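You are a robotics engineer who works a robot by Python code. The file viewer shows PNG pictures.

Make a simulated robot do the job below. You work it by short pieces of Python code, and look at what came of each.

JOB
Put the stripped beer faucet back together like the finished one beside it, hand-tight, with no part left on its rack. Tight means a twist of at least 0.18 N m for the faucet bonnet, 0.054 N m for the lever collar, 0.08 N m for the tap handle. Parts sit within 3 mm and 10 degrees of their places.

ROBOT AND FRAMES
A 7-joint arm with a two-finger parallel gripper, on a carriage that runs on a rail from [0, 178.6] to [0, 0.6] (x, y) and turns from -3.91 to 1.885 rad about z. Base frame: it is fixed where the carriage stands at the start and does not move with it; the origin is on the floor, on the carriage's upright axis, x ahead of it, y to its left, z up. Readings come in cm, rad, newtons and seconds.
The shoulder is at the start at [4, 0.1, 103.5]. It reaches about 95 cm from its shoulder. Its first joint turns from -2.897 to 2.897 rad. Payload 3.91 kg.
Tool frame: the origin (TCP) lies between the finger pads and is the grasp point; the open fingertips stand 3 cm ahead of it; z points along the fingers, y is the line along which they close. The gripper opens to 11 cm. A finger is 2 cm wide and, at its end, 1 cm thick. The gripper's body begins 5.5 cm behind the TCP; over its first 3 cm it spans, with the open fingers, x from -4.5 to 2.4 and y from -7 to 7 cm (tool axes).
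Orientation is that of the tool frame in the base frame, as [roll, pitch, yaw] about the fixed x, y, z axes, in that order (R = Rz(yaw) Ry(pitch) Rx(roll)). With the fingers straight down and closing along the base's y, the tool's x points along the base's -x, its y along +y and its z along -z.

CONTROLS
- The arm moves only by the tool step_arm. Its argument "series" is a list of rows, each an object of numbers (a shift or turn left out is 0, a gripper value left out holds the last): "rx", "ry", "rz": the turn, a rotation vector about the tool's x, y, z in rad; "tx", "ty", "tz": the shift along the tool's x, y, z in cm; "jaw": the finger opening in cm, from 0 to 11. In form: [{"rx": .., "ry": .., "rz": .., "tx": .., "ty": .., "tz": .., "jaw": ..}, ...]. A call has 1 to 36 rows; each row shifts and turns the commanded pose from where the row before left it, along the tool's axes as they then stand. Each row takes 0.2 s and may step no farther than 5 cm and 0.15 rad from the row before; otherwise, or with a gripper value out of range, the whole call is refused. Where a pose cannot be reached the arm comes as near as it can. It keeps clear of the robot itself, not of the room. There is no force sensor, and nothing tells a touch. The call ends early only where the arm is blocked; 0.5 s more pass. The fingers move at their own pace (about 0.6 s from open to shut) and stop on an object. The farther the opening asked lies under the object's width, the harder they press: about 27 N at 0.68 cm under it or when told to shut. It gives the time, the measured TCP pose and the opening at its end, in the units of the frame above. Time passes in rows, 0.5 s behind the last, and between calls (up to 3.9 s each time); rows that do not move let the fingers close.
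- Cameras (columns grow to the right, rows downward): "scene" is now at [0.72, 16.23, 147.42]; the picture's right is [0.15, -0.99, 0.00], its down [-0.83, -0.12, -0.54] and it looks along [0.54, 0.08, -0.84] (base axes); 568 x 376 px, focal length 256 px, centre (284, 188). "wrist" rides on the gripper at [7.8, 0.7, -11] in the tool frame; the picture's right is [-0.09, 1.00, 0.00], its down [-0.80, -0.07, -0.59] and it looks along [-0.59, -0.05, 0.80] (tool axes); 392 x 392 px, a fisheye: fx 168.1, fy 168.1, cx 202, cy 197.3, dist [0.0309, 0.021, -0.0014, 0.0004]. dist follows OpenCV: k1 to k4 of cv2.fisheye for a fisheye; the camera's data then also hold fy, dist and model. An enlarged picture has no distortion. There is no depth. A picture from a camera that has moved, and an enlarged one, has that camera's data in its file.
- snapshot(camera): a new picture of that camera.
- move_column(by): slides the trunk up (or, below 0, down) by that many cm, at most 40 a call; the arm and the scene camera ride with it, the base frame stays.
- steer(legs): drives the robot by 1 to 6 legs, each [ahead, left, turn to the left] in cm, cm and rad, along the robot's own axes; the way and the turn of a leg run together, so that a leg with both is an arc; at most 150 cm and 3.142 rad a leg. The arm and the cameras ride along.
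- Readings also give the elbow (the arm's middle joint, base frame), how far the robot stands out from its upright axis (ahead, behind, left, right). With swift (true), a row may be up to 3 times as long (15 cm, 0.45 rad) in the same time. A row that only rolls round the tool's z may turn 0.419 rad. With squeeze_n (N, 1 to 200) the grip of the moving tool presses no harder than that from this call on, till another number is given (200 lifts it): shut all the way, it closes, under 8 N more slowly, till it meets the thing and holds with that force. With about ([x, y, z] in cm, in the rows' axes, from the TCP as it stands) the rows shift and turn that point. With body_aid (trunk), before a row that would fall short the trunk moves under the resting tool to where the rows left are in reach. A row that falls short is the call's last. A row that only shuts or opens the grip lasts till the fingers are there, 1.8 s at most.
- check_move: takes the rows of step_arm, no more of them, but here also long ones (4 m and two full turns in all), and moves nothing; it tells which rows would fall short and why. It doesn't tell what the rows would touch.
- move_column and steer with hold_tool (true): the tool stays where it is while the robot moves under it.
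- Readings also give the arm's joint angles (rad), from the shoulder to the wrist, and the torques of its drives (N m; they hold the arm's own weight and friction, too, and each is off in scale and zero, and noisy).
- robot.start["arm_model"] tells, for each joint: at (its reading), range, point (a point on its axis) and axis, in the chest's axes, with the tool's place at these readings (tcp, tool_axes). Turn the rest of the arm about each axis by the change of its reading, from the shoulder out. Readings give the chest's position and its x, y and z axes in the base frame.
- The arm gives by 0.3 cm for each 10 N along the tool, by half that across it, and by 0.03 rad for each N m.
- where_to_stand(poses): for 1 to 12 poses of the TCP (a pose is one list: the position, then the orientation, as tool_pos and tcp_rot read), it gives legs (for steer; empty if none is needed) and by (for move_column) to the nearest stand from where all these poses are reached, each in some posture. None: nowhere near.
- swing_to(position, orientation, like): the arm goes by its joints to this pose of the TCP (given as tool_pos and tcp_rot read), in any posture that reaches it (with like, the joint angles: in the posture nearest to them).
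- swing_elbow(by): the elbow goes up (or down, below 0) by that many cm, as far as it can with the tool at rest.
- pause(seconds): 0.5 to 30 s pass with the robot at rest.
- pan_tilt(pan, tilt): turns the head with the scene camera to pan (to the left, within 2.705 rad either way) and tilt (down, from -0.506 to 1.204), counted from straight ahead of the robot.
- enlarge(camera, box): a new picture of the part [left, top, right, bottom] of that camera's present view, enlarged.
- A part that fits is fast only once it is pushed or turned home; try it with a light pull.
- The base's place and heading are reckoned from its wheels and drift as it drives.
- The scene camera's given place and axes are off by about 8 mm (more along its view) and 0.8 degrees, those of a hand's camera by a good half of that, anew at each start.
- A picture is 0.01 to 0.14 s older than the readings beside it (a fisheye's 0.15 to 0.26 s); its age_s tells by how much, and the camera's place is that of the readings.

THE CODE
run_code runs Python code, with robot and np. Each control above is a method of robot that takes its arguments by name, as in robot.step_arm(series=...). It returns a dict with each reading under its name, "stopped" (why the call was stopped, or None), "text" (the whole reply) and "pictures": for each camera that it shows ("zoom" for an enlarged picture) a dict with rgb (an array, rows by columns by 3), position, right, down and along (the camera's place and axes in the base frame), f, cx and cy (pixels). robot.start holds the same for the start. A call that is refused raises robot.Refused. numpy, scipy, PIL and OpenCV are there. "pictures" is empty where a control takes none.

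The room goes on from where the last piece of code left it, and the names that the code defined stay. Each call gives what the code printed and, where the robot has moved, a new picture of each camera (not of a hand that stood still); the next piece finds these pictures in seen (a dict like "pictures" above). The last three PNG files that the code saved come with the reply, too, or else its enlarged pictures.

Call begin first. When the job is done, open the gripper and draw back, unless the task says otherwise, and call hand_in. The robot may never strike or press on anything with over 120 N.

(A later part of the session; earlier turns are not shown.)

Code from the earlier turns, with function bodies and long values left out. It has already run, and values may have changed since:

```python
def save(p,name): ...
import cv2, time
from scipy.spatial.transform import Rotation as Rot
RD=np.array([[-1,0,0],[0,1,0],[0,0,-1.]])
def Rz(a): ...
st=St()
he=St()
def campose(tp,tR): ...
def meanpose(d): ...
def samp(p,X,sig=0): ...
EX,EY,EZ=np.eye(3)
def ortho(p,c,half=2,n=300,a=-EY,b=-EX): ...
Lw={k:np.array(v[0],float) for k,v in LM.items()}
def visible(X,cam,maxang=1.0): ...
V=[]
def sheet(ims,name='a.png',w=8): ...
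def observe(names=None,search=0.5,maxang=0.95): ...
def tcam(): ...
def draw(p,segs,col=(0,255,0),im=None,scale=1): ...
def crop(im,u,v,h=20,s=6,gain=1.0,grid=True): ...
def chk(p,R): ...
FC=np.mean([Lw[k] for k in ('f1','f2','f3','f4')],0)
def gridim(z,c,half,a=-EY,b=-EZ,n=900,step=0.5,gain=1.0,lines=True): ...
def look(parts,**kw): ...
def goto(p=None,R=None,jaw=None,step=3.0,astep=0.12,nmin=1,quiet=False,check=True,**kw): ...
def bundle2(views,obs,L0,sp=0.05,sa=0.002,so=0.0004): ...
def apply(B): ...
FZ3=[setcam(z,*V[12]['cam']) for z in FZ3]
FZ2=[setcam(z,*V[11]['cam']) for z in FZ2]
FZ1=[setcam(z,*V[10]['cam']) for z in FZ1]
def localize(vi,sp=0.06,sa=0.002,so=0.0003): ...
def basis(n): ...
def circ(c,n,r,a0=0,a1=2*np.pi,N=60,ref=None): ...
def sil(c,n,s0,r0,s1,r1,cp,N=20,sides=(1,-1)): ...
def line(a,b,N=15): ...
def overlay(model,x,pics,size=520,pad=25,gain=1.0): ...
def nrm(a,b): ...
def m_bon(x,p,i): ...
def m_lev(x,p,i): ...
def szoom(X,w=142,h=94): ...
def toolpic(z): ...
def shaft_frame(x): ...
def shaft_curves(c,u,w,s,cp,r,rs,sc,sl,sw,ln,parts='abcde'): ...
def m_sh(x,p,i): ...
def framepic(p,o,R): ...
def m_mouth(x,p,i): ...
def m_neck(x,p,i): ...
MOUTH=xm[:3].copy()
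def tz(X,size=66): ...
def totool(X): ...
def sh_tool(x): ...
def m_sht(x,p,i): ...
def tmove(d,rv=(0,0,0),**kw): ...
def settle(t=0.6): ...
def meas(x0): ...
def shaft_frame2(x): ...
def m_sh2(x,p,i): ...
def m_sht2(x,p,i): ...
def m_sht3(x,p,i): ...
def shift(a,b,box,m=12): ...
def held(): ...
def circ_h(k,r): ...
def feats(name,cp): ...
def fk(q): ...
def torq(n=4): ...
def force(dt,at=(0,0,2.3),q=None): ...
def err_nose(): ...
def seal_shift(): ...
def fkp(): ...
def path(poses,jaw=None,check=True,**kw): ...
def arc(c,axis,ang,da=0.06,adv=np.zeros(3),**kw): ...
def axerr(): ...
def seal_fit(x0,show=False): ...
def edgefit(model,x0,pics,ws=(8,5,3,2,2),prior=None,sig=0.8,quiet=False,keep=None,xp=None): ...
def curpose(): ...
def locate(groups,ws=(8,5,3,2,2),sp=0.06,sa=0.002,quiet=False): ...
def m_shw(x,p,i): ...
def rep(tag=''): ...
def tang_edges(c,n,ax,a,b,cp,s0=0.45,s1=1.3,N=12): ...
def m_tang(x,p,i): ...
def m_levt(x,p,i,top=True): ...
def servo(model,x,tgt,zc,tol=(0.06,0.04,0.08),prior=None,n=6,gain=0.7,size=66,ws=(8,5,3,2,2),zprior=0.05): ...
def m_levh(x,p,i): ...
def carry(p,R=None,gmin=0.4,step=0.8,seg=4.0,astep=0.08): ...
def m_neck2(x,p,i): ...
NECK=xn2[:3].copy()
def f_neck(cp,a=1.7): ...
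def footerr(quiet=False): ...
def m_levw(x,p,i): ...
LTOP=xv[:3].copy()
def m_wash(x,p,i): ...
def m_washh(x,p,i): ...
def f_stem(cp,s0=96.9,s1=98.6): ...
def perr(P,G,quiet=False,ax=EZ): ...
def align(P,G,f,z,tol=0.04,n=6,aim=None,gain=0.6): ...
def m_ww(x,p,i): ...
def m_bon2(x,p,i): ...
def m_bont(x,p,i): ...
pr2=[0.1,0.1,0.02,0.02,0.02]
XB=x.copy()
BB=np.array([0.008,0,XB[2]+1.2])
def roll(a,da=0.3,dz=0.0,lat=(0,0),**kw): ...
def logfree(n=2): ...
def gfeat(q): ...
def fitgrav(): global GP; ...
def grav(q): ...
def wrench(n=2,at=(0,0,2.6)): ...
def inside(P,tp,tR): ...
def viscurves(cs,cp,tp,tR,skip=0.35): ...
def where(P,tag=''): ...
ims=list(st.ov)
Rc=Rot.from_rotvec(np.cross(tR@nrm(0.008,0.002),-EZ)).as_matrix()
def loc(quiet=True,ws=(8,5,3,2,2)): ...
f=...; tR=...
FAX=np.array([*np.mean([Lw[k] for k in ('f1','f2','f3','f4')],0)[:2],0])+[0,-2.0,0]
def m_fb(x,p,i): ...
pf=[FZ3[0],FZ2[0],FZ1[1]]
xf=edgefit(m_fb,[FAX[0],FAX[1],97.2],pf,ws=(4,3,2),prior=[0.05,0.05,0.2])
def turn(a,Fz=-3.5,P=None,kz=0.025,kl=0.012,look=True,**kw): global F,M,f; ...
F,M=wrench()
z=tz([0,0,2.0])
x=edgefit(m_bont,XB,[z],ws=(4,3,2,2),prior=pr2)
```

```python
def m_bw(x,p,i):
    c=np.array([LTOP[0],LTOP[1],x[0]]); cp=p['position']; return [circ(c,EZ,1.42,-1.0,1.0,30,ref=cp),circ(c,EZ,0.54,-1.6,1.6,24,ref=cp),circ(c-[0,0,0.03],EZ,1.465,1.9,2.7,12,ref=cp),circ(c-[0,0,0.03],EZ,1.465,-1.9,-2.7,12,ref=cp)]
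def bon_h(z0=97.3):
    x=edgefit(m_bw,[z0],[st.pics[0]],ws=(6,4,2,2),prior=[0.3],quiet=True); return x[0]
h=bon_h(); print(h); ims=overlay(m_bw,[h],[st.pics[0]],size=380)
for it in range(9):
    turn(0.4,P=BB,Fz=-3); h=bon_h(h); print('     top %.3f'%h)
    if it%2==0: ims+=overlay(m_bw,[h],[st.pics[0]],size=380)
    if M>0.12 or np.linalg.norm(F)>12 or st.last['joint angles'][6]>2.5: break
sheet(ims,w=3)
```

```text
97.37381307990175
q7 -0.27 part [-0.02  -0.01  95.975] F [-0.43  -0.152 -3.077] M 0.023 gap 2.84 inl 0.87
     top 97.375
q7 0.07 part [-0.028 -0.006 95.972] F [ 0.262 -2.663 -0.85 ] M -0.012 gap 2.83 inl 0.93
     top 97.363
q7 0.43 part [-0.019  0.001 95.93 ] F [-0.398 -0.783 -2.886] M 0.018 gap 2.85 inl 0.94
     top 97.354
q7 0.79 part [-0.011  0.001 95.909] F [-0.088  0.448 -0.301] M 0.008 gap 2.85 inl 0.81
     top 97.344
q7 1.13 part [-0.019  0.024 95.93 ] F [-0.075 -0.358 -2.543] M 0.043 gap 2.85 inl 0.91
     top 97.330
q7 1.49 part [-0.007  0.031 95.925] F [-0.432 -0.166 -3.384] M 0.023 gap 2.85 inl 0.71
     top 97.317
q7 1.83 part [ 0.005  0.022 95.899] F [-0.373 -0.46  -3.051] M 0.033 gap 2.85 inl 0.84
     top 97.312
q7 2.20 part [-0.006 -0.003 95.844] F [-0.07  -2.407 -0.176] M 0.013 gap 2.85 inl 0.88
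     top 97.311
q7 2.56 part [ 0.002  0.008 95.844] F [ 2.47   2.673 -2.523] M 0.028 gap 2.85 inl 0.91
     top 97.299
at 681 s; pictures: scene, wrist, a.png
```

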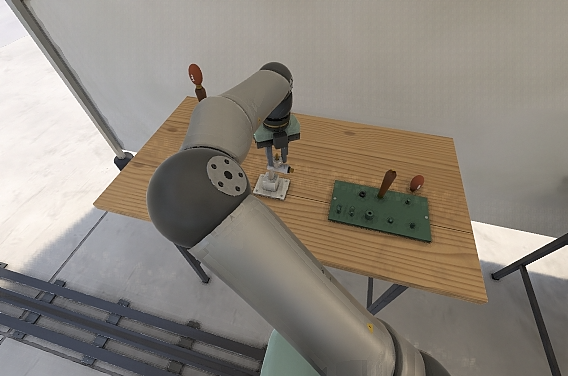

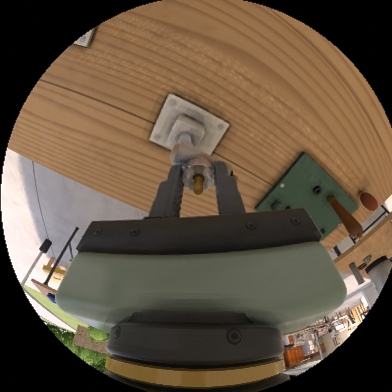

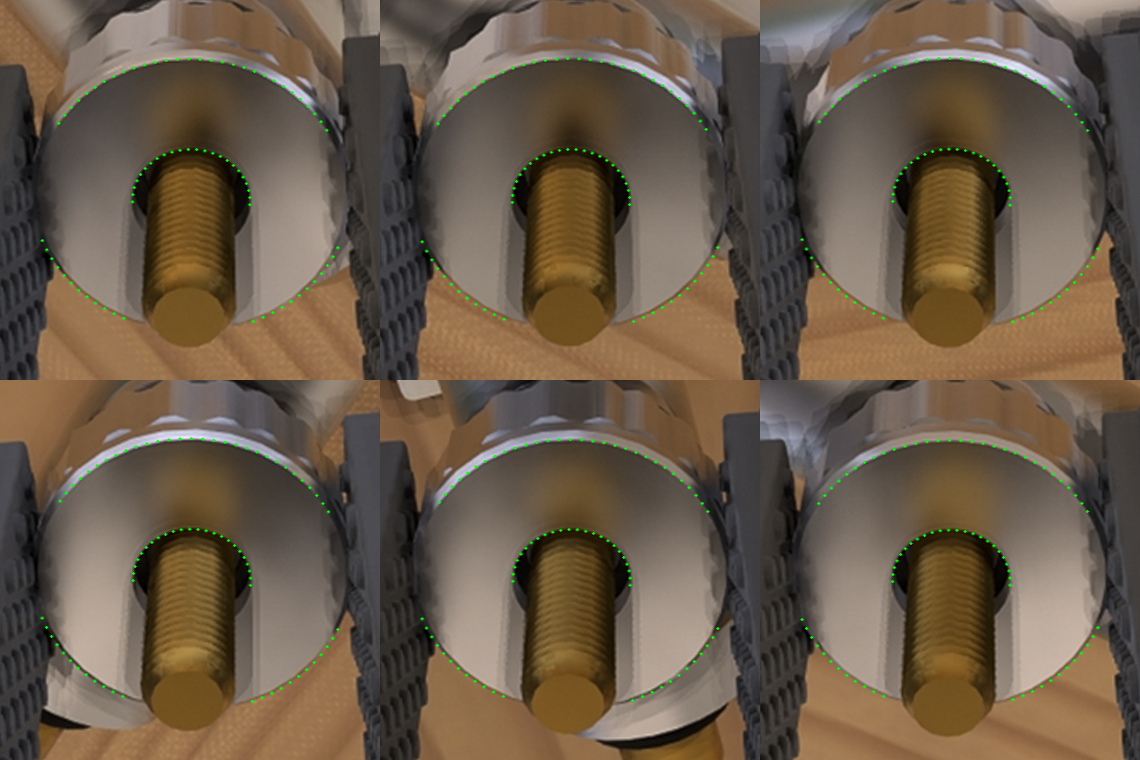

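```python
def rewind(open_to,q7=-2.65):
    goto(jaw=open_to,nmin=4,quiet=True)
    for k in range(3):
        a=(q7-st.last['joint angles'][6])/0.92
        if abs(a)<0.2: break
        roll(max(a,-3.0) if k==0 else a*0.97,da=0.25)
    logfree()
def centre(zt,tol=0.035,n=6,P=np.array([0,0,2.6]),level=True):
    """put tool point P on the lever's axis, with the TCP at height zt"""
    for it in range(n):
        settle(0.5); tp,tR=loc(); e=LTOP[:2]-(tp+tR@P)[:2]; dz=zt-tp[2]
        print('  centre',e,'dz %.2f'%dz,tR[:2,2],'inl %.2f'%st.inl)
        if (abs(e).max()<tol and abs(dz)<0.07) or it==n-1: break
        Rc=Rot.from_rotvec(0.7*np.cross(tR[:,2],-EZ)).as_matrix() if level and it==0 else np.eye(3)
        goto(st.p+[0.6*e[0],0.6*e[1],0.7*dz]-(Rc@tR@P-tR@P),Rc@st.R,step=0.3,quiet=True)
    return tp,tR
rewind(4.2); print(st.last['joint angles']); fitgrav()
tp,tR=centre(99.2); h=bon_h(h); print(h)
goto(jaw=3.3,nmin=3,quiet=True); goto(jaw=0,squeeze_n=8,quiet=True); F,M=wrench(); print(F,M,st.last['finger_gap'])
BB=np.array([0,0,3.1])
for it in range(14):
    turn(0.3,P=BB,Fz=-1); h=bon_h(h); print('     top %.3f'%h)
    if M>0.1 or np.linalg.norm(F)>12 or st.last['joint angles'][6]>2.5: break
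sheet(overlay(m_bw,[h],[st.pics[0]],size=470))
```

```text
[-0.644, 0.506, -0.035, 1.613, 0.023, 1.035, -2.522]
n 21 rms [0.049 0.1   0.049 0.049 0.009 0.008 0.02 ] scale [-0.    -0.    -0.012  0.018 -0.002  0.001  0.   ] off [ 0.672 -0.039  1.774 -0.248  0.045 -0.102  0.033]
  centre [-0.098 -0.029] dz 0.23 [-0.01  -0.002] inl 0.82
  centre [-0.086 -0.022] dz 0.13 [-0.001  0.   ] inl 0.81
  centre [ 0.011 -0.005] dz 0.03 [-0.001  0.   ] inl 0.87
97.28989057426821
[-0.063  0.011 -0.172] 0.01729030349207713 2.88
q7 -2.25 part [-0.015  0.01  96.061] F [-2.299 -1.292 -0.648] M 0.007 gap 2.87 inl 0.84
     top 97.284
q7 -1.97 part [-0.005  0.006 96.063] F [ 0.227 -2.744 -0.073] M 0.022 gap 2.87 inl 0.85
     top 97.279
q7 -1.70 part [-0.012  0.017 96.044] F [-0.156  0.008 -0.225] M -0.023 gap 2.87 inl 0.86
     top 97.282
q7 -1.42 part [-0.007  0.025 96.032] F [-0.677  3.105 -0.12 ] M 0.042 gap 2.87 inl 0.55
     top 97.282
q7 -1.15 part [ 0.002  0.02  96.047] F [-2.446 -0.319 -2.069] M 0.007 gap 2.87 inl 0.60
     top 97.272
q7 -0.89 part [ 0.009  0.029 96.015] F [-0.762  2.651 -0.455] M 0.032 gap 2.87 inl 0.88
     top 97.274
q7 -0.62 part [ 0.006  0.02  96.034] F [-2.861 -0.447 -0.197] M 0.022 gap 2.86 inl 0.90
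     top 97.263
q7 -0.35 part [ 0.012  0.012 96.026] F [-0.003  0.011 -0.428] M -0.033 gap 2.86 inl 0.89
     top 97.257
q7 -0.09 part [ 0.025  0.01  96.006] F [ 2.544  0.493 -0.035] M 0.007 gap 2.86 inl 0.89
     top 97.263
q7 0.18 part [ 0.027  0.004 96.022] F [ 0.302 -0.137 -0.891] M -0.038 gap 2.86 inl 0.87
     top 97.248
q7 0.45 part [ 0.032 -0.003 96.008] F [ 0.108  0.03  -2.951] M 0.022 gap 2.86 inl 0.94
     top 97.244
q7 0.71 part [ 0.04  -0.019 95.976] F [-0.328 -0.168 -2.892] M 0.022 gap 2.85 inl 0.81
     top 97.254
q7 0.97 part [ 0.028 -0.023 95.984] F [0.422 0.219 2.748] M -0.023 gap 2.85 inl 0.90
     top 97.240
q7 1.23 part [ 0.023 -0.044 96.015] F [ 0.566 -2.374 -0.346] M 0.012 gap 2.83 inl 0.89
     top 97.215
at 721 s; pictures: scene, wrist, a.png
```

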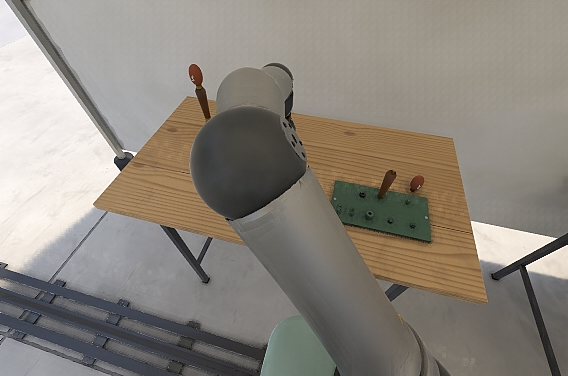

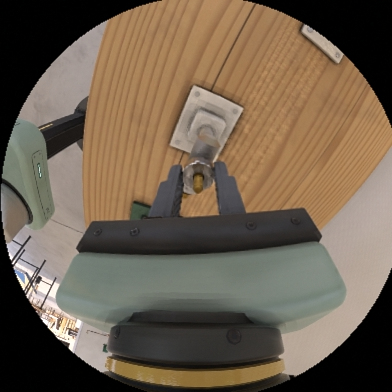

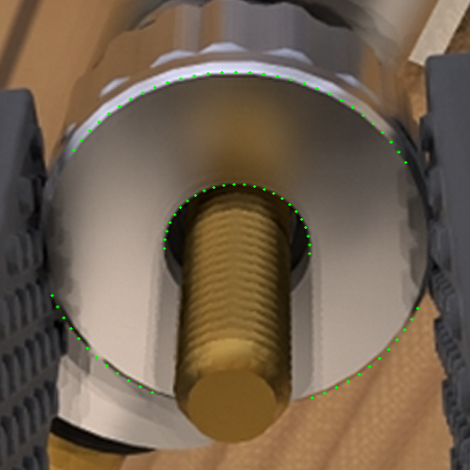

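```python
ims=[]
for it in range(9):
    turn(0.2,P=BB,Fz=-1); h=bon_h(h); print('     top %.3f'%h)
    if M>0.1 or np.linalg.norm(F)>12 or st.last['joint angles'][6]>2.6: break
sheet(overlay(m_bw,[h],[st.pics[0]],size=470))
```

```text
q7 1.42 part [ 0.019 -0.058 96.024] F [0.577 0.356 2.468] M -0.038 gap 2.83 inl 0.80
     top 97.216
q7 1.60 part [ 0.004 -0.028 96.066] F [-2.506 -0.521  0.283] M 0.017 gap 2.83 inl 0.69
     top 97.197
q7 1.78 part [-0.005 -0.047 96.026] F [ 2.459  0.696 -2.631] M 0.027 gap 2.83 inl 0.72
     top 97.200
q7 1.94 part [-0.008 -0.026 96.039] F [ 2.67   0.779 -0.23 ] M 0.017 gap 2.83 inl 0.87
     top 97.189
q7 2.13 part [-0.025 -0.043 95.995] F [ 0.118 -0.135 -2.775] M 0.007 gap 2.83 inl 0.93
     top 97.199
q7 2.31 part [-0.035 -0.035 95.988] F [ 2.463  0.624 -2.543] M 0.037 gap 2.83 inl 0.90
     top 97.193
q7 2.47 part [-0.046 -0.023 95.958] F [ 2.587  0.291 -3.056] M 0.007 gap 2.83 inl 0.88
     top 97.189
q7 2.66 part [-0.027 -0.01  95.968] F [-0.477  2.566 -0.025] M -0.013 gap 2.83 inl 0.92
     top 97.178
at 736 s; pictures: scene, wrist, a.png
```

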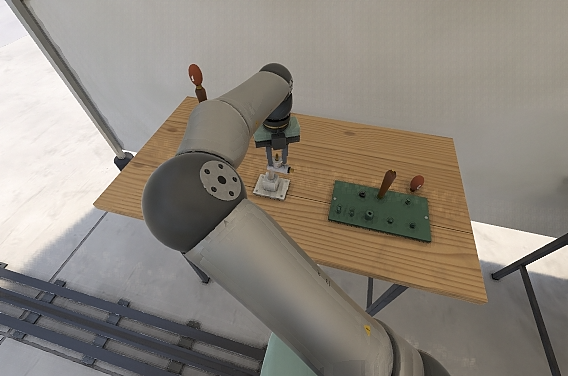

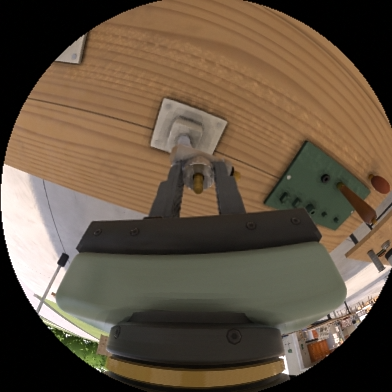

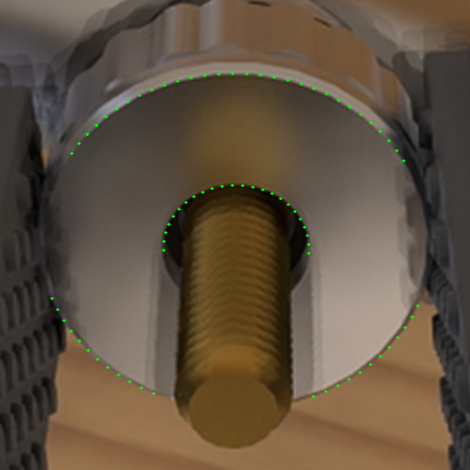

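```python
rewind(4.2,q7=-2.6); print(st.last['joint angles']); fitgrav()
tp,tR=centre(99.15); h=bon_h(h); print(h)
goto(jaw=3.3,nmin=3,quiet=True); goto(jaw=0,squeeze_n=8,quiet=True); F,M=wrench(); print(F,M,st.last['finger_gap'])
for it in range(26):
    turn(0.22,P=BB,Fz=-1); h=bon_h(h); print('     top %.3f'%h)
    if M>0.09 or np.linalg.norm(F)>12 or st.last['joint angles'][6]>2.5: break
sheet(overlay(m_bw,[h],[st.pics[0]],size=470))
```

```text
[-0.649, 0.496, -0.037, 1.621, 0.019, 1.026, -2.466]
n 22 rms [0.05  0.099 0.05  0.054 0.009 0.008 0.02 ] scale [ 0.    -0.002 -0.01   0.017 -0.002  0.002  0.   ] off [ 0.668 -0.034  1.803 -0.177  0.049 -0.225  0.034]
  centre [0.026 0.011] dz -0.04 [-0.001 -0.   ] inl 0.83
97.1860862229121
[-0.076 -0.162 -0.286] 0.01630294855423344 2.85
q7 -2.27 part [-0.021  0.012 96.071] F [-0.039  0.033 -2.729] M 0.011 gap 2.85 inl 0.84
     top 97.173
q7 -2.06 part [-0.02   0.014 96.068] F [-2.519 -1.273 -2.865] M 0.031 gap 2.85 inl 0.89
     top 97.174
q7 -1.88 part [-0.018  0.016 96.055] F [-0.126  0.205 -0.203] M -0.044 gap 2.85 inl 0.83
     top 97.173
q7 -1.67 part [-0.014  0.022 96.05 ] F [-0.257 -0.238 -0.036] M -0.014 gap 2.85 inl 0.84
     top 97.170
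q7 -1.47 part [-0.01  0.03 96.04] F [ 3.    -1.702 -0.281] M 0.016 gap 2.84 inl 0.88
     top 97.169
q7 -1.27 part [-0.004  0.038 96.025] F [-2.319 -0.987 -2.866] M -0.014 gap 2.85 inl 0.60
     top 97.171
q7 -1.08 part [ 0.004  0.023 96.02 ] F [-0.257  0.085 -0.429] M 0.021 gap 2.84 inl 0.54
     top 97.165
q7 -0.88 part [ 0.012  0.036 95.985] F [-2.931 -0.301 -0.47 ] M 0.021 gap 2.84 inl 0.88
     top 97.164
q7 -0.68 part [ 0.011  0.019 96.017] F [-0.126  0.065 -0.406] M -0.004 gap 2.84 inl 0.90
     top 97.153
q7 -0.47 part [ 0.013  0.013 96.015] F [-0.073  0.055 -0.202] M -0.029 gap 2.84 inl 0.90
     top 97.144
q7 -0.29 part [ 0.021  0.018 95.983] F [ 0.414  0.038 -3.081] M 0.021 gap 2.85 inl 0.88
     top 97.147
q7 -0.09 part [ 0.03   0.013 95.974] F [ 0.075 -0.084 -0.298] M -0.044 gap 2.85 inl 0.88
     top 97.151
q7 0.11 part [ 0.032  0.002 95.965] F [ 0.192 -2.626 -0.089] M 0.001 gap 2.85 inl 0.92
     top 97.146
q7 0.30 part [ 0.035 -0.001 95.967] F [-0.398  0.139  0.081] M 0.006 gap 2.86 inl 0.92
     top 97.142
q7 0.49 part [ 0.035 -0.006 95.961] F [-0.318  2.619 -2.322] M 0.006 gap 2.84 inl 0.91
     top 97.134
q7 0.69 part [ 0.038 -0.016 95.948] F [ 0.018  0.434 -0.347] M -0.029 gap 2.84 inl 0.81
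     top 97.140
q7 0.89 part [ 0.033 -0.025 95.937] F [-0.123  0.047 -0.148] M -0.029 gap 2.84 inl 0.82
     top 97.127
q7 1.07 part [ 0.019 -0.021 95.954] F [-0.341  0.148 -2.642] M 0.011 gap 2.84 inl 0.93
     top 97.121
q7 1.27 part [ 0.008 -0.018 95.972] F [ 0.187 -0.142 -0.166] M -0.044 gap 2.84 inl 0.89
     top 97.106
q7 1.46 part [ 0.002 -0.01  95.976] F [ 0.104 -0.189 -0.209] M -0.024 gap 2.84 inl 0.67
     top 97.096
q7 1.65 part [ 0.    -0.007 95.969] F [ 0.505 -2.567 -2.834] M 0.006 gap 2.84 inl 0.69
     top 97.087
q7 1.85 part [-0.    -0.013 95.96 ] F [-0.211 -0.236 -2.785] M 0.006 gap 2.83 inl 0.83
     top 97.084
q7 2.04 part [-0.001 -0.004 95.976] F [0.62  0.378 5.517] M -0.019 gap 2.87 inl 0.79
     top 97.076
q7 2.24 part [-0.027 -0.024 95.93 ] F [0.381 2.502 0.759] M -0.009 gap 2.86 inl 0.91
     top 97.088
q7 2.44 part [-0.028 -0.017 95.938] F [ 0.706 -2.499 -0.401] M 0.016 gap 2.86 inl 0.90
     top 97.089
q7 2.64 part [-0.028 -0.01  95.948] F [-0.624  2.439 -2.485] M 0.016 gap 2.86 inl 0.88
     top 97.082
at 798 s; pictures: scene, wrist, a.png
```

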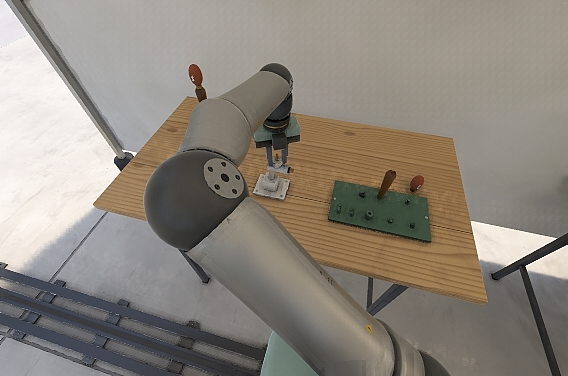

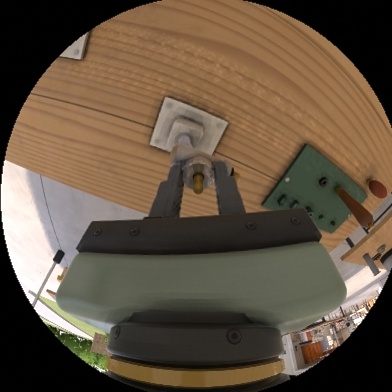

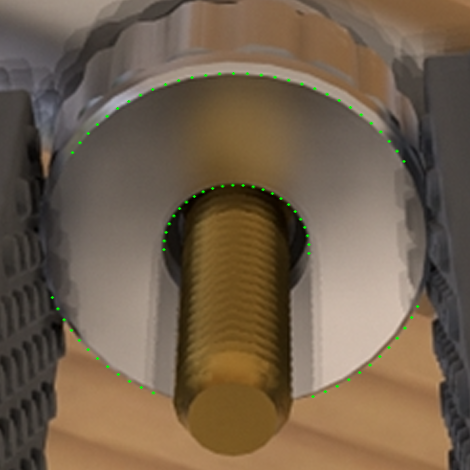

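```python
rewind(4.2,q7=-2.6); print(st.last['joint angles']); fitgrav()
tp,tR=centre(99.07); h=bon_h(h); print(h)
goto(jaw=3.3,nmin=3,quiet=True); goto(jaw=0,squeeze_n=8,quiet=True); F,M=wrench(); print(F,M,st.last['finger_gap'])
for it in range(26):
    turn(0.2,P=BB,Fz=-1); h=bon_h(h); print('     top %.3f'%h)
    if M>0.08 or np.linalg.norm(F)>12 or st.last['joint angles'][6]>2.5: break
sheet(overlay(m_bw,[h],[st.pics[0]],size=470))
```

```text
[-0.653, 0.499, -0.04, 1.623, 0.023, 1.023, -2.466]
n 23 rms [0.05  0.102 0.048 0.056 0.009 0.008 0.019] scale [ 0.    -0.002 -0.009  0.017 -0.003  0.002  0.   ] off [ 0.667 -0.031  1.811 -0.126  0.064 -0.335  0.035]
  centre [ 0.017 -0.059] dz 0.10 [-0.002 -0.   ] inl 0.81
  centre [ 0.017 -0.058] dz 0.10 [-0.001  0.   ] inl 0.82
  centre [ 0.026 -0.061] dz 0.01 [-0.001  0.   ] inl 0.86
  centre [-0.004  0.038] dz -0.00 [-0.001  0.   ] inl 0.82
  centre [-0.004  0.036] dz 0.00 [-0.001  0.   ] inl 0.83
  centre [-0.005  0.036] dz -0.00 [-0.001  0.   ] inl 0.81
97.07270960511624
[ 0.09  -0.139 -0.494] -0.00455851367182732 2.84
q7 -2.29 part [ 0.008  0.003 95.965] F [-0.138 -0.275 -2.683] M 0.030 gap 2.84 inl 0.82
     top 97.071
q7 -2.10 part [ 0.009 -0.    95.966] F [ 0.131 -2.538 -0.396] M 0.036 gap 2.84 inl 0.88
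     top 97.069
q7 -1.92 part [ 0.003 -0.    95.948] F [-0.105  0.159 -0.4  ] M 0.015 gap 2.84 inl 0.82
     top 97.074
q7 -1.75 part [ 0.007 -0.007 95.948] F [-0.399 -0.102  0.15 ] M 0.025 gap 2.9 inl 0.82
     top 97.076
q7 -1.56 part [-0.012  0.028 95.964] F [ 0.168 -1.024  0.256] M -0.050 gap 2.91 inl 0.87
     top 97.073
q7 -1.37 part [-0.005  0.024 95.934] F [-0.562  2.387  0.046] M 0.015 gap 2.83 inl 0.49
     top 97.076
q7 -1.19 part [-0.004  0.093 95.94 ] F [-2.414 -2.643 -2.613] M 0.066 gap 2.89 inl 0.61
     top 97.074
q7 -1.03 part [ 0.009  0.059 95.893] F [-2.626 -0.504 -0.4  ] M -0.005 gap 2.91 inl 0.54
     top 97.075
q7 -0.84 part [ 0.017  0.052 95.872] F [-0.013 -0.153 -0.154] M -0.035 gap 2.82 inl 0.82
     top 97.076
q7 -0.66 part [ 0.053  0.095 95.885] F [0.12  0.275 0.277] M 0.070 gap 2.92 inl 0.89
     top 97.072
q7 -0.48 part [ 0.11   0.128 95.892] F [-0.154 -0.506 -0.318] M -0.055 gap 2.89 inl 0.89
     top 97.077
q7 -0.30 part [ 0.044  0.035 95.85 ] F [-0.529 -0.44  -2.534] M 0.070 gap 2.87 inl 0.90
     top 97.077
q7 -0.13 part [ 0.042  0.018 95.816] F [ 0.231 -0.012  0.086] M 0.030 gap 2.93 inl 0.88
     top 97.080
q7 0.05 part [ 0.005 -0.005 95.855] F [-0.009 -0.015 -0.097] M -0.045 gap 2.89 inl 0.93
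     top 97.081
q7 0.23 part [ 0.1    0.007 95.831] F [-0.014 -0.016 -2.277] M 0.025 gap 2.88 inl 0.95
     top 97.084
q7 0.41 part [ 0.105 -0.013 95.814] F [ 0.025  0.016 -0.231] M 0.005 gap 2.92 inl 0.96
     top 97.088
q7 0.58 part [ 0.072 -0.021 95.835] F [-0.326  3.041  0.031] M 0.015 gap 2.87 inl 0.96
     top 97.081
q7 0.76 part [ 0.04  -0.022 95.836] F [ 1.092 -0.317 -0.412] M 0.035 gap 2.92 inl 0.81
     top 97.096
q7 0.93 part [ 0.098 -0.084 95.847] F [-1.282  1.122  0.189] M 0.036 gap 2.94 inl 0.84
     top 97.080
q7 1.12 part [ 0.042 -0.052 95.887] F [1.7   2.212 0.251] M 0.036 gap 2.85 inl 0.91
     top 97.078
q7 1.29 part [-0.001  0.006 95.845] F [ 2.798  1.615 -2.206] M 0.051 gap 2.93 inl 0.93
     top 97.065
q7 1.47 part [-0.008  0.036 95.827] F [ 0.083 -0.824 -0.178] M -0.034 gap 2.89 inl 0.71
     top 97.055
q7 1.64 part [ 0.003 -0.064 95.803] F [-0.104 -0.067  0.006] M 0.061 gap 2.86 inl 0.75
     top 97.066
q7 1.81 part [-0.007 -0.064 95.782] F [ 0.13  -1.312 -0.751] M 0.000 gap 2.93 inl 0.84
     top 97.070
q7 1.99 part [-0.037 -0.108 95.767] F [1.    1.249 2.705] M -0.040 gap 2.85 inl 0.71
     top 97.065
q7 2.17 part [-0.013 -0.014 95.816] F [ 0.9   -2.457 -0.348] M 0.066 gap 2.92 inl 0.88
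     top 97.074
at 860 s; pictures: scene, wrist, a.png
```

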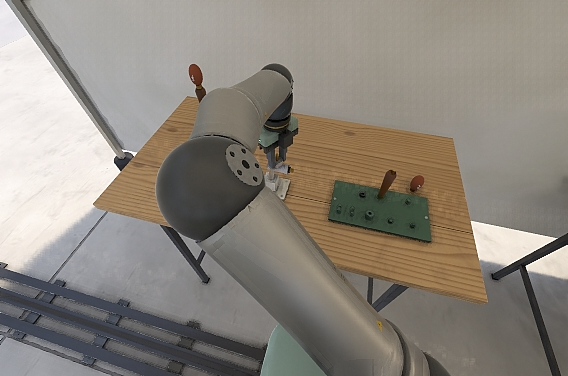

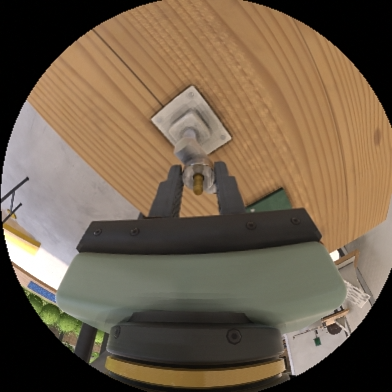

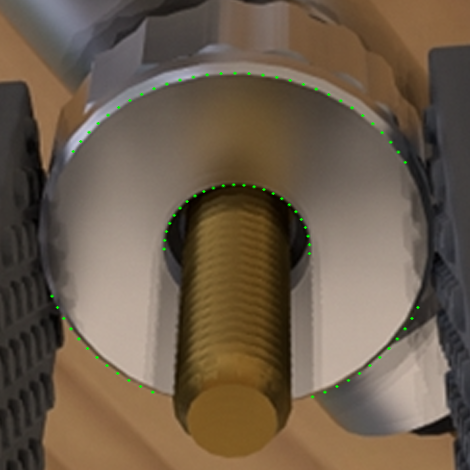

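```python
rewind(4.2,q7=0.3); print(st.last['joint angles']); fitgrav()
tp,tR=centre(99.05,tol=0.045); h=bon_h(h); print(h)
def unwrap(p,r,z0,z1,a0=-1.1,a1=1.1,n=440,m=60,base=None):
    cp=p['position']; b=np.arctan2(cp[1]-LTOP[1],cp[0]-LTOP[0]) if base is None else base
    a=b+np.linspace(a0,a1,n); zz=np.linspace(z1,z0,m)
    X=np.stack(np.broadcast_arrays(LTOP[0]+r*np.cos(a)[None],LTOP[1]+r*np.sin(a)[None],zz[:,None]),-1)
    return samp(p,X).clip(0,255).astype(np.uint8),b
U=[]; u,base=unwrap(st.pics[0],1.47,h-1.35,h-0.05); U.append(u)
goto(jaw=3.3,nmin=3,quiet=True); goto(jaw=0,squeeze_n=200,quiet=True); F,M=wrench(4); print(F,M,st.last['finger_gap'])
for it in range(14):
    roll(0.015); F,M=wrench(3); tp,tR=loc(); U.append(unwrap(st.pics[0],1.47,h-1.35,h-0.05,base=base)[0])
    print('q7 %.3f'%st.last['joint angles'][6],'yaw %.4f'%np.arctan2(-tR[1,0],-tR[0,0]),'F',F,'M %.3f'%M,'gap',st.last['finger_gap'])
    if M>0.24: break
sheet([cv2.resize(u,None,fx=2,fy=1.5) for u in U],w=1)
```

```text
[-1.133, 0.609, -0.728, 1.625, 0.442, 1.087, 0.38]
n 24 rms [0.051 0.114 0.047 0.057 0.01  0.008 0.019] scale [ 0.    -0.007  0.001  0.013 -0.002  0.001  0.   ] off [ 0.663 -0.034  1.795 -0.118  0.092 -0.365  0.035]
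  centre [0.005 0.066] dz 0.31 [-0.004 -0.005] inl 0.59
  centre [-0.016  0.068] dz 0.07 [-0.001  0.001] inl 0.97
  centre [-0.015  0.066] dz 0.07 [-0.001  0.001] inl 0.97
  centre [ 0.014 -0.033] dz -0.04 [-0.     0.001] inl 0.97
97.07482858674956
[ 0.121  1.158 -0.091] 0.02712592476963142 2.89
q7 0.394 yaw -0.1132 F [2.013 3.407 0.099] M 0.061 gap 2.89
q7 0.408 yaw -0.1292 F [ 2.378  3.598 -2.076] M 0.048 gap 2.89
q7 0.422 yaw -0.1446 F [-0.264  0.52  -2.442] M 0.065 gap 2.89
q7 0.431 yaw -0.1547 F [-0.143  0.041  0.04 ] M 0.058 gap 2.89
q7 0.447 yaw -0.1720 F [2.212 2.818 0.098] M 0.065 gap 2.89
q7 0.463 yaw -0.1879 F [-0.083 -0.055 -0.368] M 0.048 gap 2.89
q7 0.478 yaw -0.2057 F [ 1.921  2.878 -0.016] M 0.078 gap 2.89
q7 0.489 yaw -0.2170 F [2.025 2.995 0.09 ] M 0.061 gap 2.89
q7 0.504 yaw -0.2336 F [ 2.009  2.963 -0.147] M 0.078 gap 2.89
q7 0.518 yaw -0.2500 F [ 2.505  1.419 -0.522] M 0.065 gap 2.89
q7 0.531 yaw -0.2644 F [ 3.194  1.284 -0.703] M 0.085 gap 2.89
q7 0.539 yaw -0.2767 F [ 2.826  1.023 -2.136] M 0.078 gap 2.89
q7 0.557 yaw -0.2938 F [2.627 2.653 0.19 ] M 0.068 gap 2.89
q7 0.574 yaw -0.3114 F [0.064 2.462 0.295] M 0.068 gap 2.89
at 899 s; pictures: scene, wrist, a.png
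```

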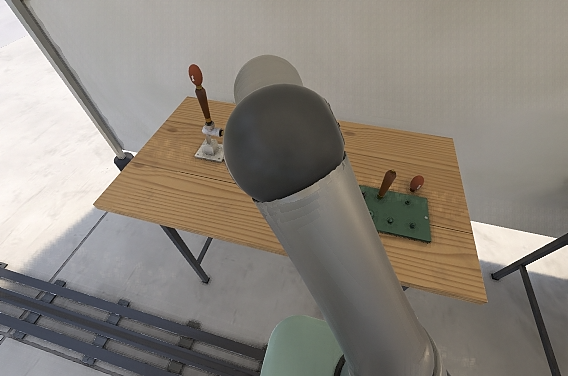

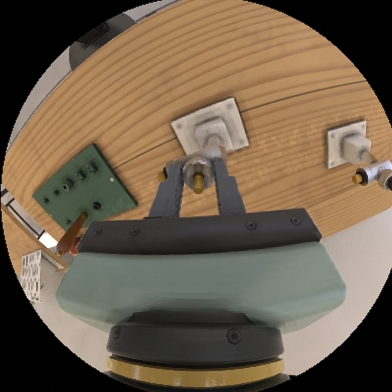

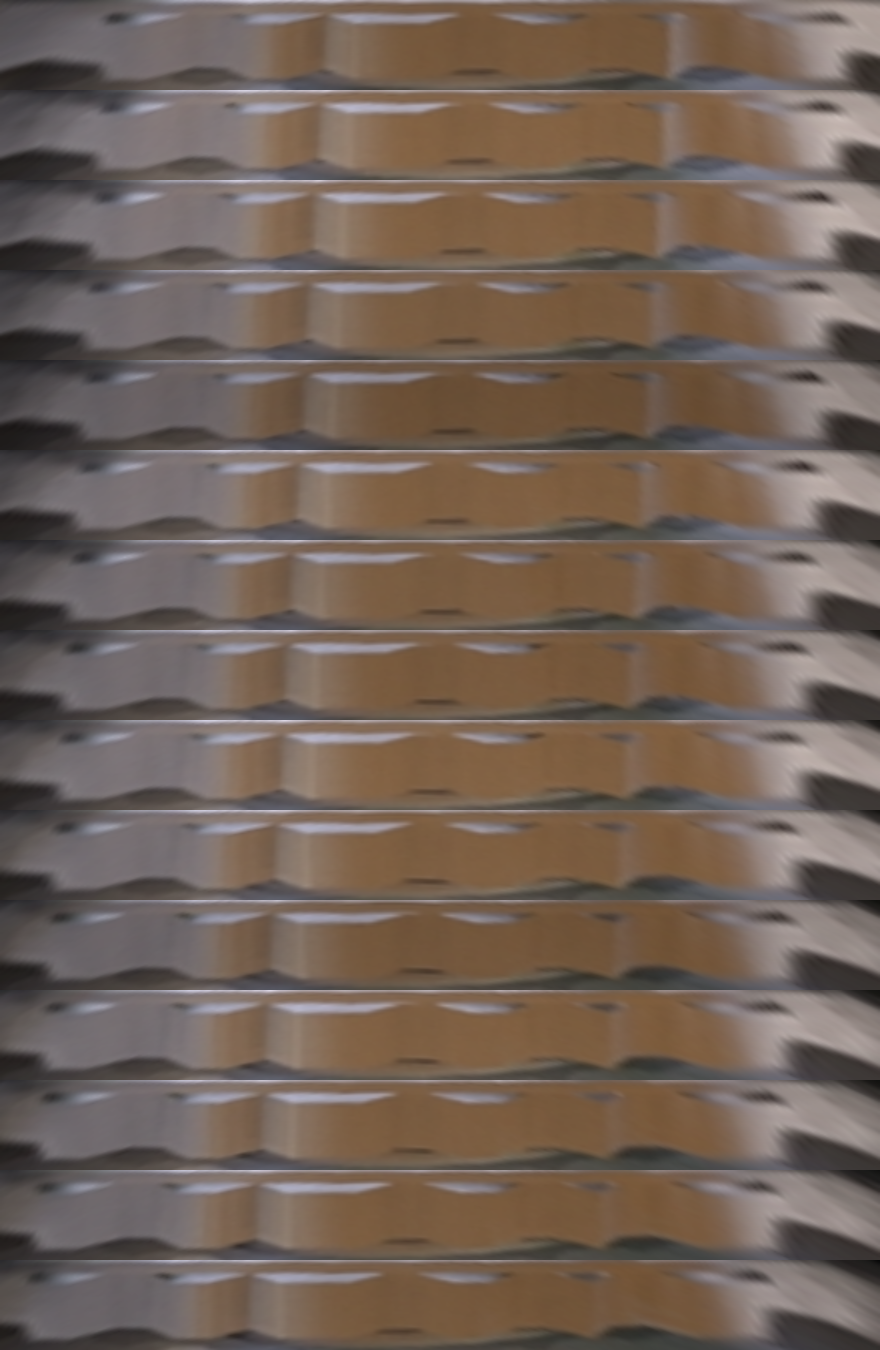

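```python
def tight_steps(n,da,Mstop,r,z0,z1,nread=3):
    global F,M,U
    U=[]
    for it in range(n):
        roll(da); F,M=wrench(nread); tp,tR=loc(); U.append(unwrap(st.pics[0],r,z0,z1)[0])
        print('q7 %.3f'%st.last['joint angles'][6],'yaw %.4f'%np.arctan2(-tR[1,0],-tR[0,0]),'tcp',tp-[LTOP[0],LTOP[1],0],'F',F,'M %.3f'%M,'gap',st.last['finger_gap'])
        if M>Mstop or np.linalg.norm(F)>12 or st.last['joint angles'][6]>2.75: break
    sheet([cv2.resize(u,None,fx=2,fy=1.2) for u in U],w=1)
tight_steps(14,0.05,0.22,1.47,h-1.35,h-0.05)
```

```text
q7 0.618 yaw -0.3580 tcp [ 0.007 -0.    99.075] F [0.042 2.571 0.151] M 0.078 gap 2.89
q7 0.649 yaw -0.4066 tcp [-0.02   0.014 99.078] F [ 0.077  2.773 -0.133] M 0.058 gap 2.89
q7 0.696 yaw -0.4574 tcp [-0.042  0.031 99.078] F [ 0.697 -0.324 -0.067] M 0.048 gap 2.89
q7 0.740 yaw -0.5062 tcp [ 0.009  0.007 99.073] F [-1.255  0.248  0.459] M 0.068 gap 2.89
q7 0.780 yaw -0.5577 tcp [ 0.003 -0.013 99.052] F [ 0.006 -0.547 -2.621] M 0.015 gap 2.86
q7 0.831 yaw -0.6098 tcp [-0.019  0.021 99.061] F [ 0.982 -0.643 -0.35 ] M 0.001 gap 2.84
q7 0.878 yaw -0.6621 tcp [ 0.018 -0.005 99.065] F [-0.705  0.238  0.119] M 0.028 gap 2.8
q7 0.916 yaw -0.7050 tcp [ 0.015 -0.002 99.064] F [ 0.235 -0.266 -0.127] M 0.045 gap 2.79
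q7 0.962 yaw -0.7552 tcp [ 0.017 -0.006 99.061] F [-0.216  0.033 -0.103] M 0.078 gap 2.79
q7 1.009 yaw -0.8064 tcp [ 0.005  0.01  99.068] F [-0.556  2.363 -0.129] M 0.058 gap 2.79
q7 1.054 yaw -0.8541 tcp [-0.009  0.026 99.074] F [-0.823  2.348  0.542] M 0.068 gap 2.79
q7 1.100 yaw -0.9076 tcp [-0.02   0.041 99.098] F [-3.826  1.372  3.103] M 0.101 gap 2.79
q7 1.141 yaw -0.9531 tcp [-0.013  0.042 99.095] F [0.107 0.326 6.227] M 0.061 gap 2.79
q7 1.187 yaw -1.0040 tcp [-0.012  0.051 99.107] F [0.782 0.561 5.951] M 0.088 gap 2.79
at 927 s; pictures: scene, wrist, a.png
```

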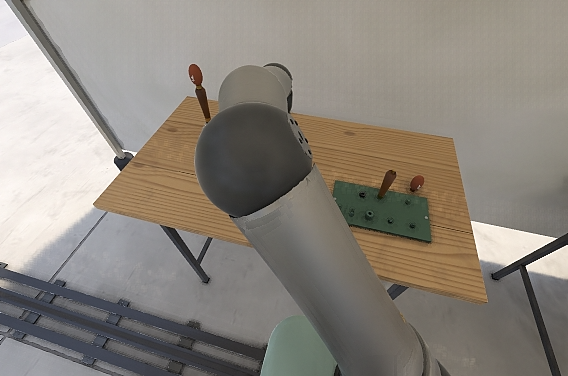

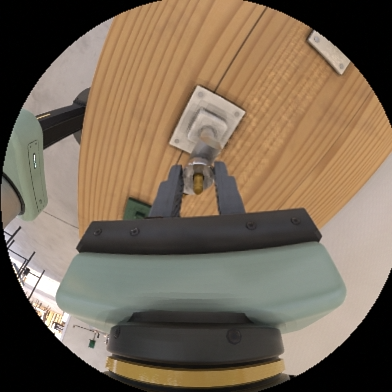

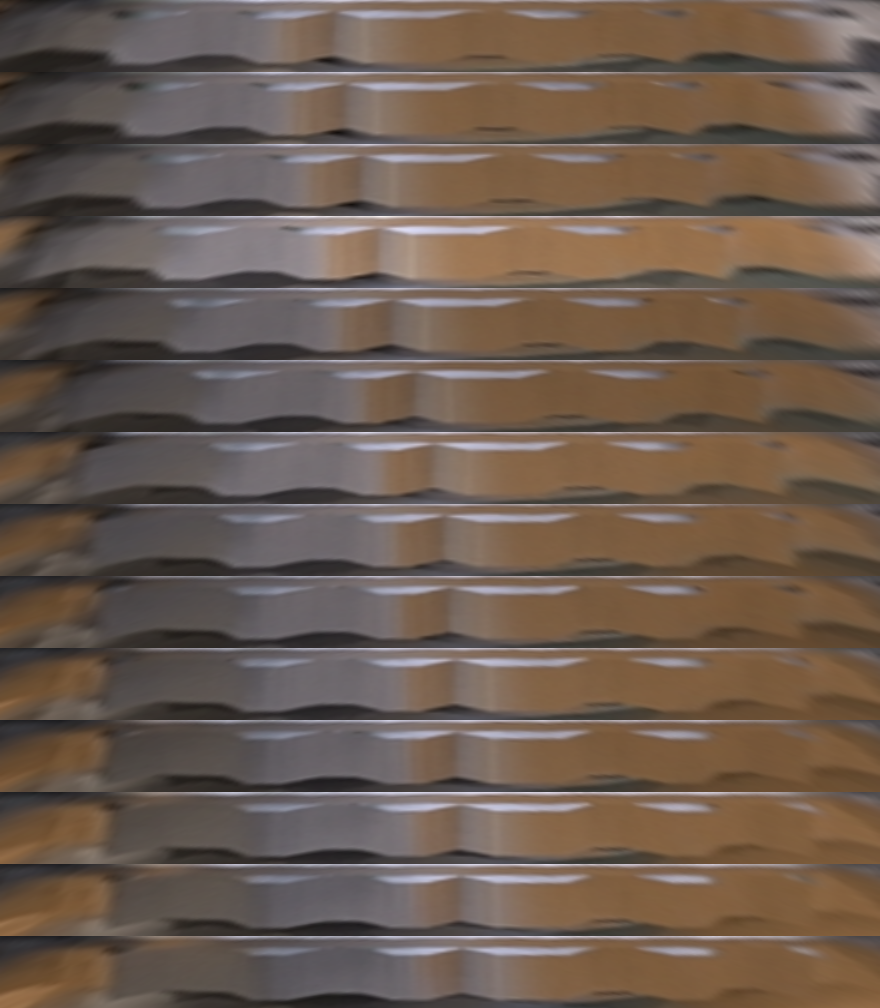

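```python
def tight_steps(n,da,Mstop,r,z0,z1,nread=3,Fz=-1.0):
    global F,M,U
    U=[]
    for it in range(n):
        dz=float(np.clip(0.02*(F[2]-Fz),-0.1,0.1)) if abs(F[2]-Fz)>2.2 else 0; lat=np.clip(-0.012*F[:2],-0.05,0.05)*(np.abs(F[:2])>3)
        r_=roll(da,dz=dz,lat=lat); M0=(r_['joint torques'][6]-grav(r_['joint angles'])[6]); F,M=wrench(nread); tp,tR=loc(); U.append(unwrap(st.pics[0],r,z0,z1)[0])
        print('q7 %.3f'%st.last['joint angles'][6],'yaw %.4f'%np.arctan2(-tR[1,0],-tR[0,0]),'tcp',tp-[LTOP[0],LTOP[1],0],'F',F,'M0 %.3f M %.3f'%(M0,M),'gap',st.last['finger_gap'])
        if M>Mstop or np.linalg.norm(F)>12 or st.last['joint angles'][6]>2.75: break
    sheet([cv2.resize(u,None,fx=2,fy=1.2) for u in U],w=1)
tight_steps(14,0.1,0.22,1.47,h-1.35,h-0.05); print(bon_h(h))
```

```text
q7 1.269 yaw -1.1066 tcp [-0.019  0.036 99.103] F [0.092 0.22  0.089] M0 0.275 M 0.108 gap 2.79
q7 1.358 yaw -1.2050 tcp [-0.019  0.039 99.102] F [-2.595 -0.918  0.316] M0 0.295 M 0.105 gap 2.79
q7 1.449 yaw -1.3072 tcp [-0.018  0.051 99.123] F [-2.793 -0.667  0.698] M0 0.295 M 0.131 gap 2.79
q7 1.534 yaw -1.4032 tcp [-0.024  0.057 99.108] F [-3.005 -0.87   0.275] M0 0.295 M 0.121 gap 2.8
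q7 1.627 yaw -1.5073 tcp [-0.006  0.09  99.125] F [-0.358 -0.918 -0.412] M0 0.155 M 0.078 gap 2.84
q7 1.714 yaw -1.6047 tcp [ 0.001  0.02  99.114] F [ 0.088 -0.328 -2.708] M0 0.225 M 0.091 gap 2.9
q7 1.792 yaw -1.7049 tcp [ 0.007  0.023 99.088] F [-0.723 -1.323 -2.711] M0 0.145 M 0.108 gap 2.89
q7 1.881 yaw -1.8052 tcp [ 0.001 -0.034 99.1  ] F [-0.182 -0.097 -2.923] M0 0.095 M 0.091 gap 2.85
q7 1.976 yaw -1.9116 tcp [-0.011 -0.065 99.073] F [ 0.708 -0.529 -2.855] M0 0.015 M 0.001 gap 2.82
q7 2.063 yaw -2.0082 tcp [-0.018 -0.06  99.062] F [-0.908  1.25  -2.545] M0 0.245 M 0.118 gap 2.8
q7 2.152 yaw -2.1039 tcp [-0.    -0.007 99.02 ] F [-0.946 -0.449 -0.164] M0 0.245 M 0.075 gap 2.85
q7 2.243 yaw -2.2037 tcp [ 0.    -0.006 99.016] F [-0.266  0.492 -0.059] M0 0.215 M 0.115 gap 2.83
q7 2.327 yaw -2.3039 tcp [ 0.042  0.051 99.014] F [-3.231 -0.5   -1.924] M0 0.125 M 0.091 gap 2.88
q7 2.419 yaw -2.4055 tcp [-0.012 -0.012 99.001] F [-2.064  0.155 -2.738] M0 0.105 M 0.058 gap 2.9
97.06773136038949
at 956 s; pictures: scene, wrist, a.png
```

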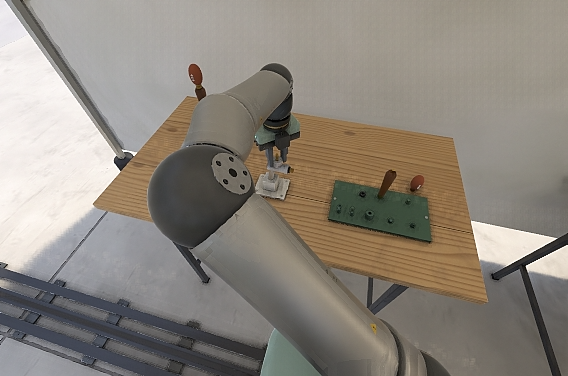

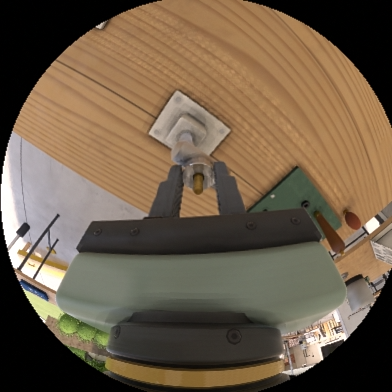

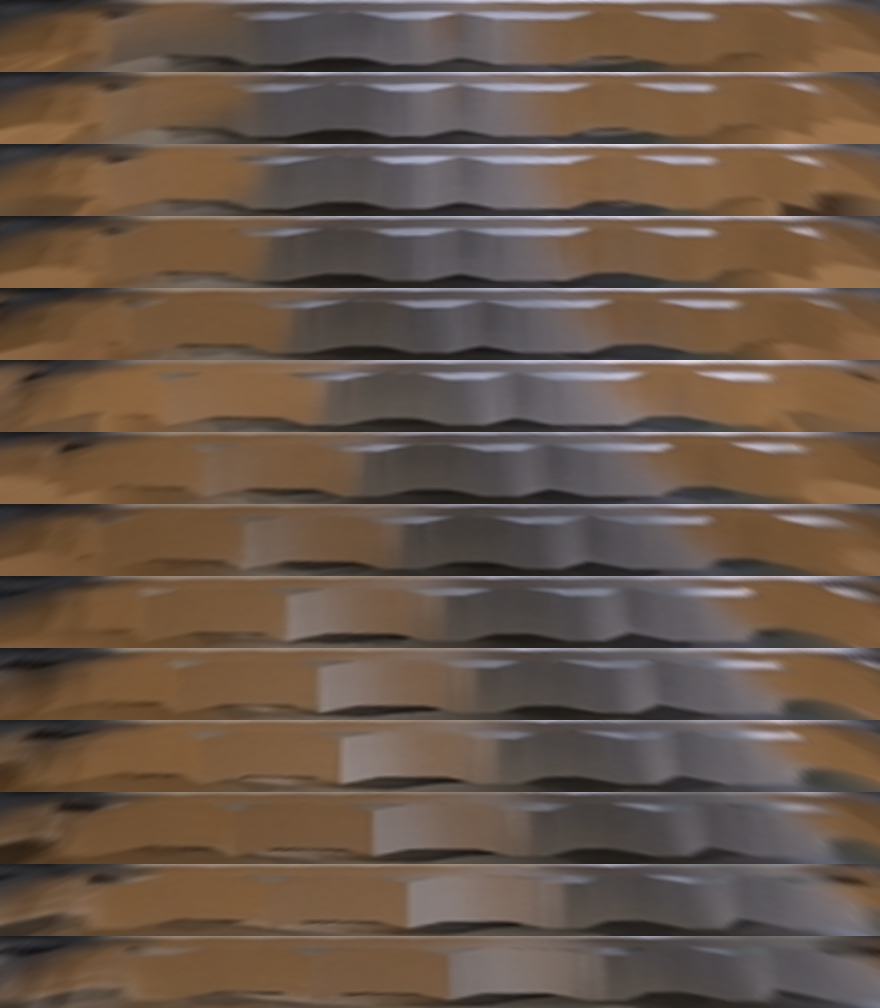

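```python
goto(jaw=4.4,nmin=4,quiet=True); goto(st.p+[0,0,5],step=1,quiet=True); st.held=None
st.tower=[(0.45,96.5,99.3),(1.5,95.85,97.07)]; st.near=lambda cp:[circ(LTOP,EZ,0.296,N=40)]
roll(-2.0); goto([47.9,31.5,104],RD,jaw=6); settle(); tp,tR=loc(quiet=False); print(bon_h(h))
ims=[cv2.resize(st.pics[0]['rgb'],(520,520)),cv2.resize(st.pics[1]['rgb'],(520,520))]
st.p=st.p+0.7*(tp-st.p); st.R=Rot.from_rotvec(0.7*Rot.from_matrix(tR@st.R.T).as_rotvec()).as_matrix()@st.R
def m_col(x,p,i):
    cp=p['position']; return [circ(x[:3],EZ,x[3],1.3,2*np.pi-1.3,40,ref=cp),circ(x[:3],EZ,x[4],N=36)]
pc_=[V[14]['parts']['collar'],V[15]['parts']['collar'],V[16]['parts']['collar'],V[18]['parts']['collar'],V[24]['parts']['collar']]
xc=edgefit(m_col,[51.5,5.8,85.85,0.9,0.45],pc_,ws=(5,3,2,2))
sheet(overlay(m_col,xc,pc_,size=380,gain=1.8),'b.png')
RC=Rz(np.radians(75.5))@RD
goto([50,16,106],RD); goto([xc[0],xc[1]+0.3,104],RC,jaw=3.0); goto([xc[0],xc[1]+0.3,96],RC,step=1.5); settle(); logfree()
sheet(ims+[cv2.resize(tz(totool(xc[:3]),size=110)['rgb'],(520,520))])
```

```text
t 961.4 pos [48.05, 31.33, 104.04] err [ 0.15 -0.17  0.04] aerr [ 0.001  0.001 -0.002] gap 5.95 q [-1.143, 0.546, -0.754, 1.557, 0.393, 1.197, 0.316] stop None
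true [ 48.07   31.233 104.119] true-cmd [ 0.17  -0.267  0.119] [-0.481  1.366 -3.297] corr [0.018 0.006 0.01 ] [ 0.355 -0.02   0.33 ] inl 0.95
97.08165527603519
x [51.453  5.841 85.807  0.896  0.436] 
 sd [0.006 0.005 0.013 0.006 0.005] med 0.392 inl 0.83
t 963.6 pos [49.86, 16.08, 105.91] err [-0.14  0.08 -0.09] aerr [ 0.001 -0.001 -0.002] gap 5.95 q [-0.988, 0.393, -0.833, 1.731, 0.314, 1.157, 0.066] stop None
t 966.2 pos [51.41, 6.24, 104.0] err [-0.043  0.099  0.   ] aerr [ 0.003 -0.    -0.   ] gap 2.98 q [-0.607, 0.335, -0.59, 1.791, 0.213, 1.08, -1.375] stop None
t 967.7 pos [51.37, 6.13, 96.23] err [-0.083 -0.011  0.23 ] aerr [ 0.001  0.001 -0.003] gap 2.98 q [-0.579, 0.447, -0.562, 1.887, 0.304, 0.895, -1.447] stop None
at 969 s; pictures: scene, wrist, b.png, a.png
```

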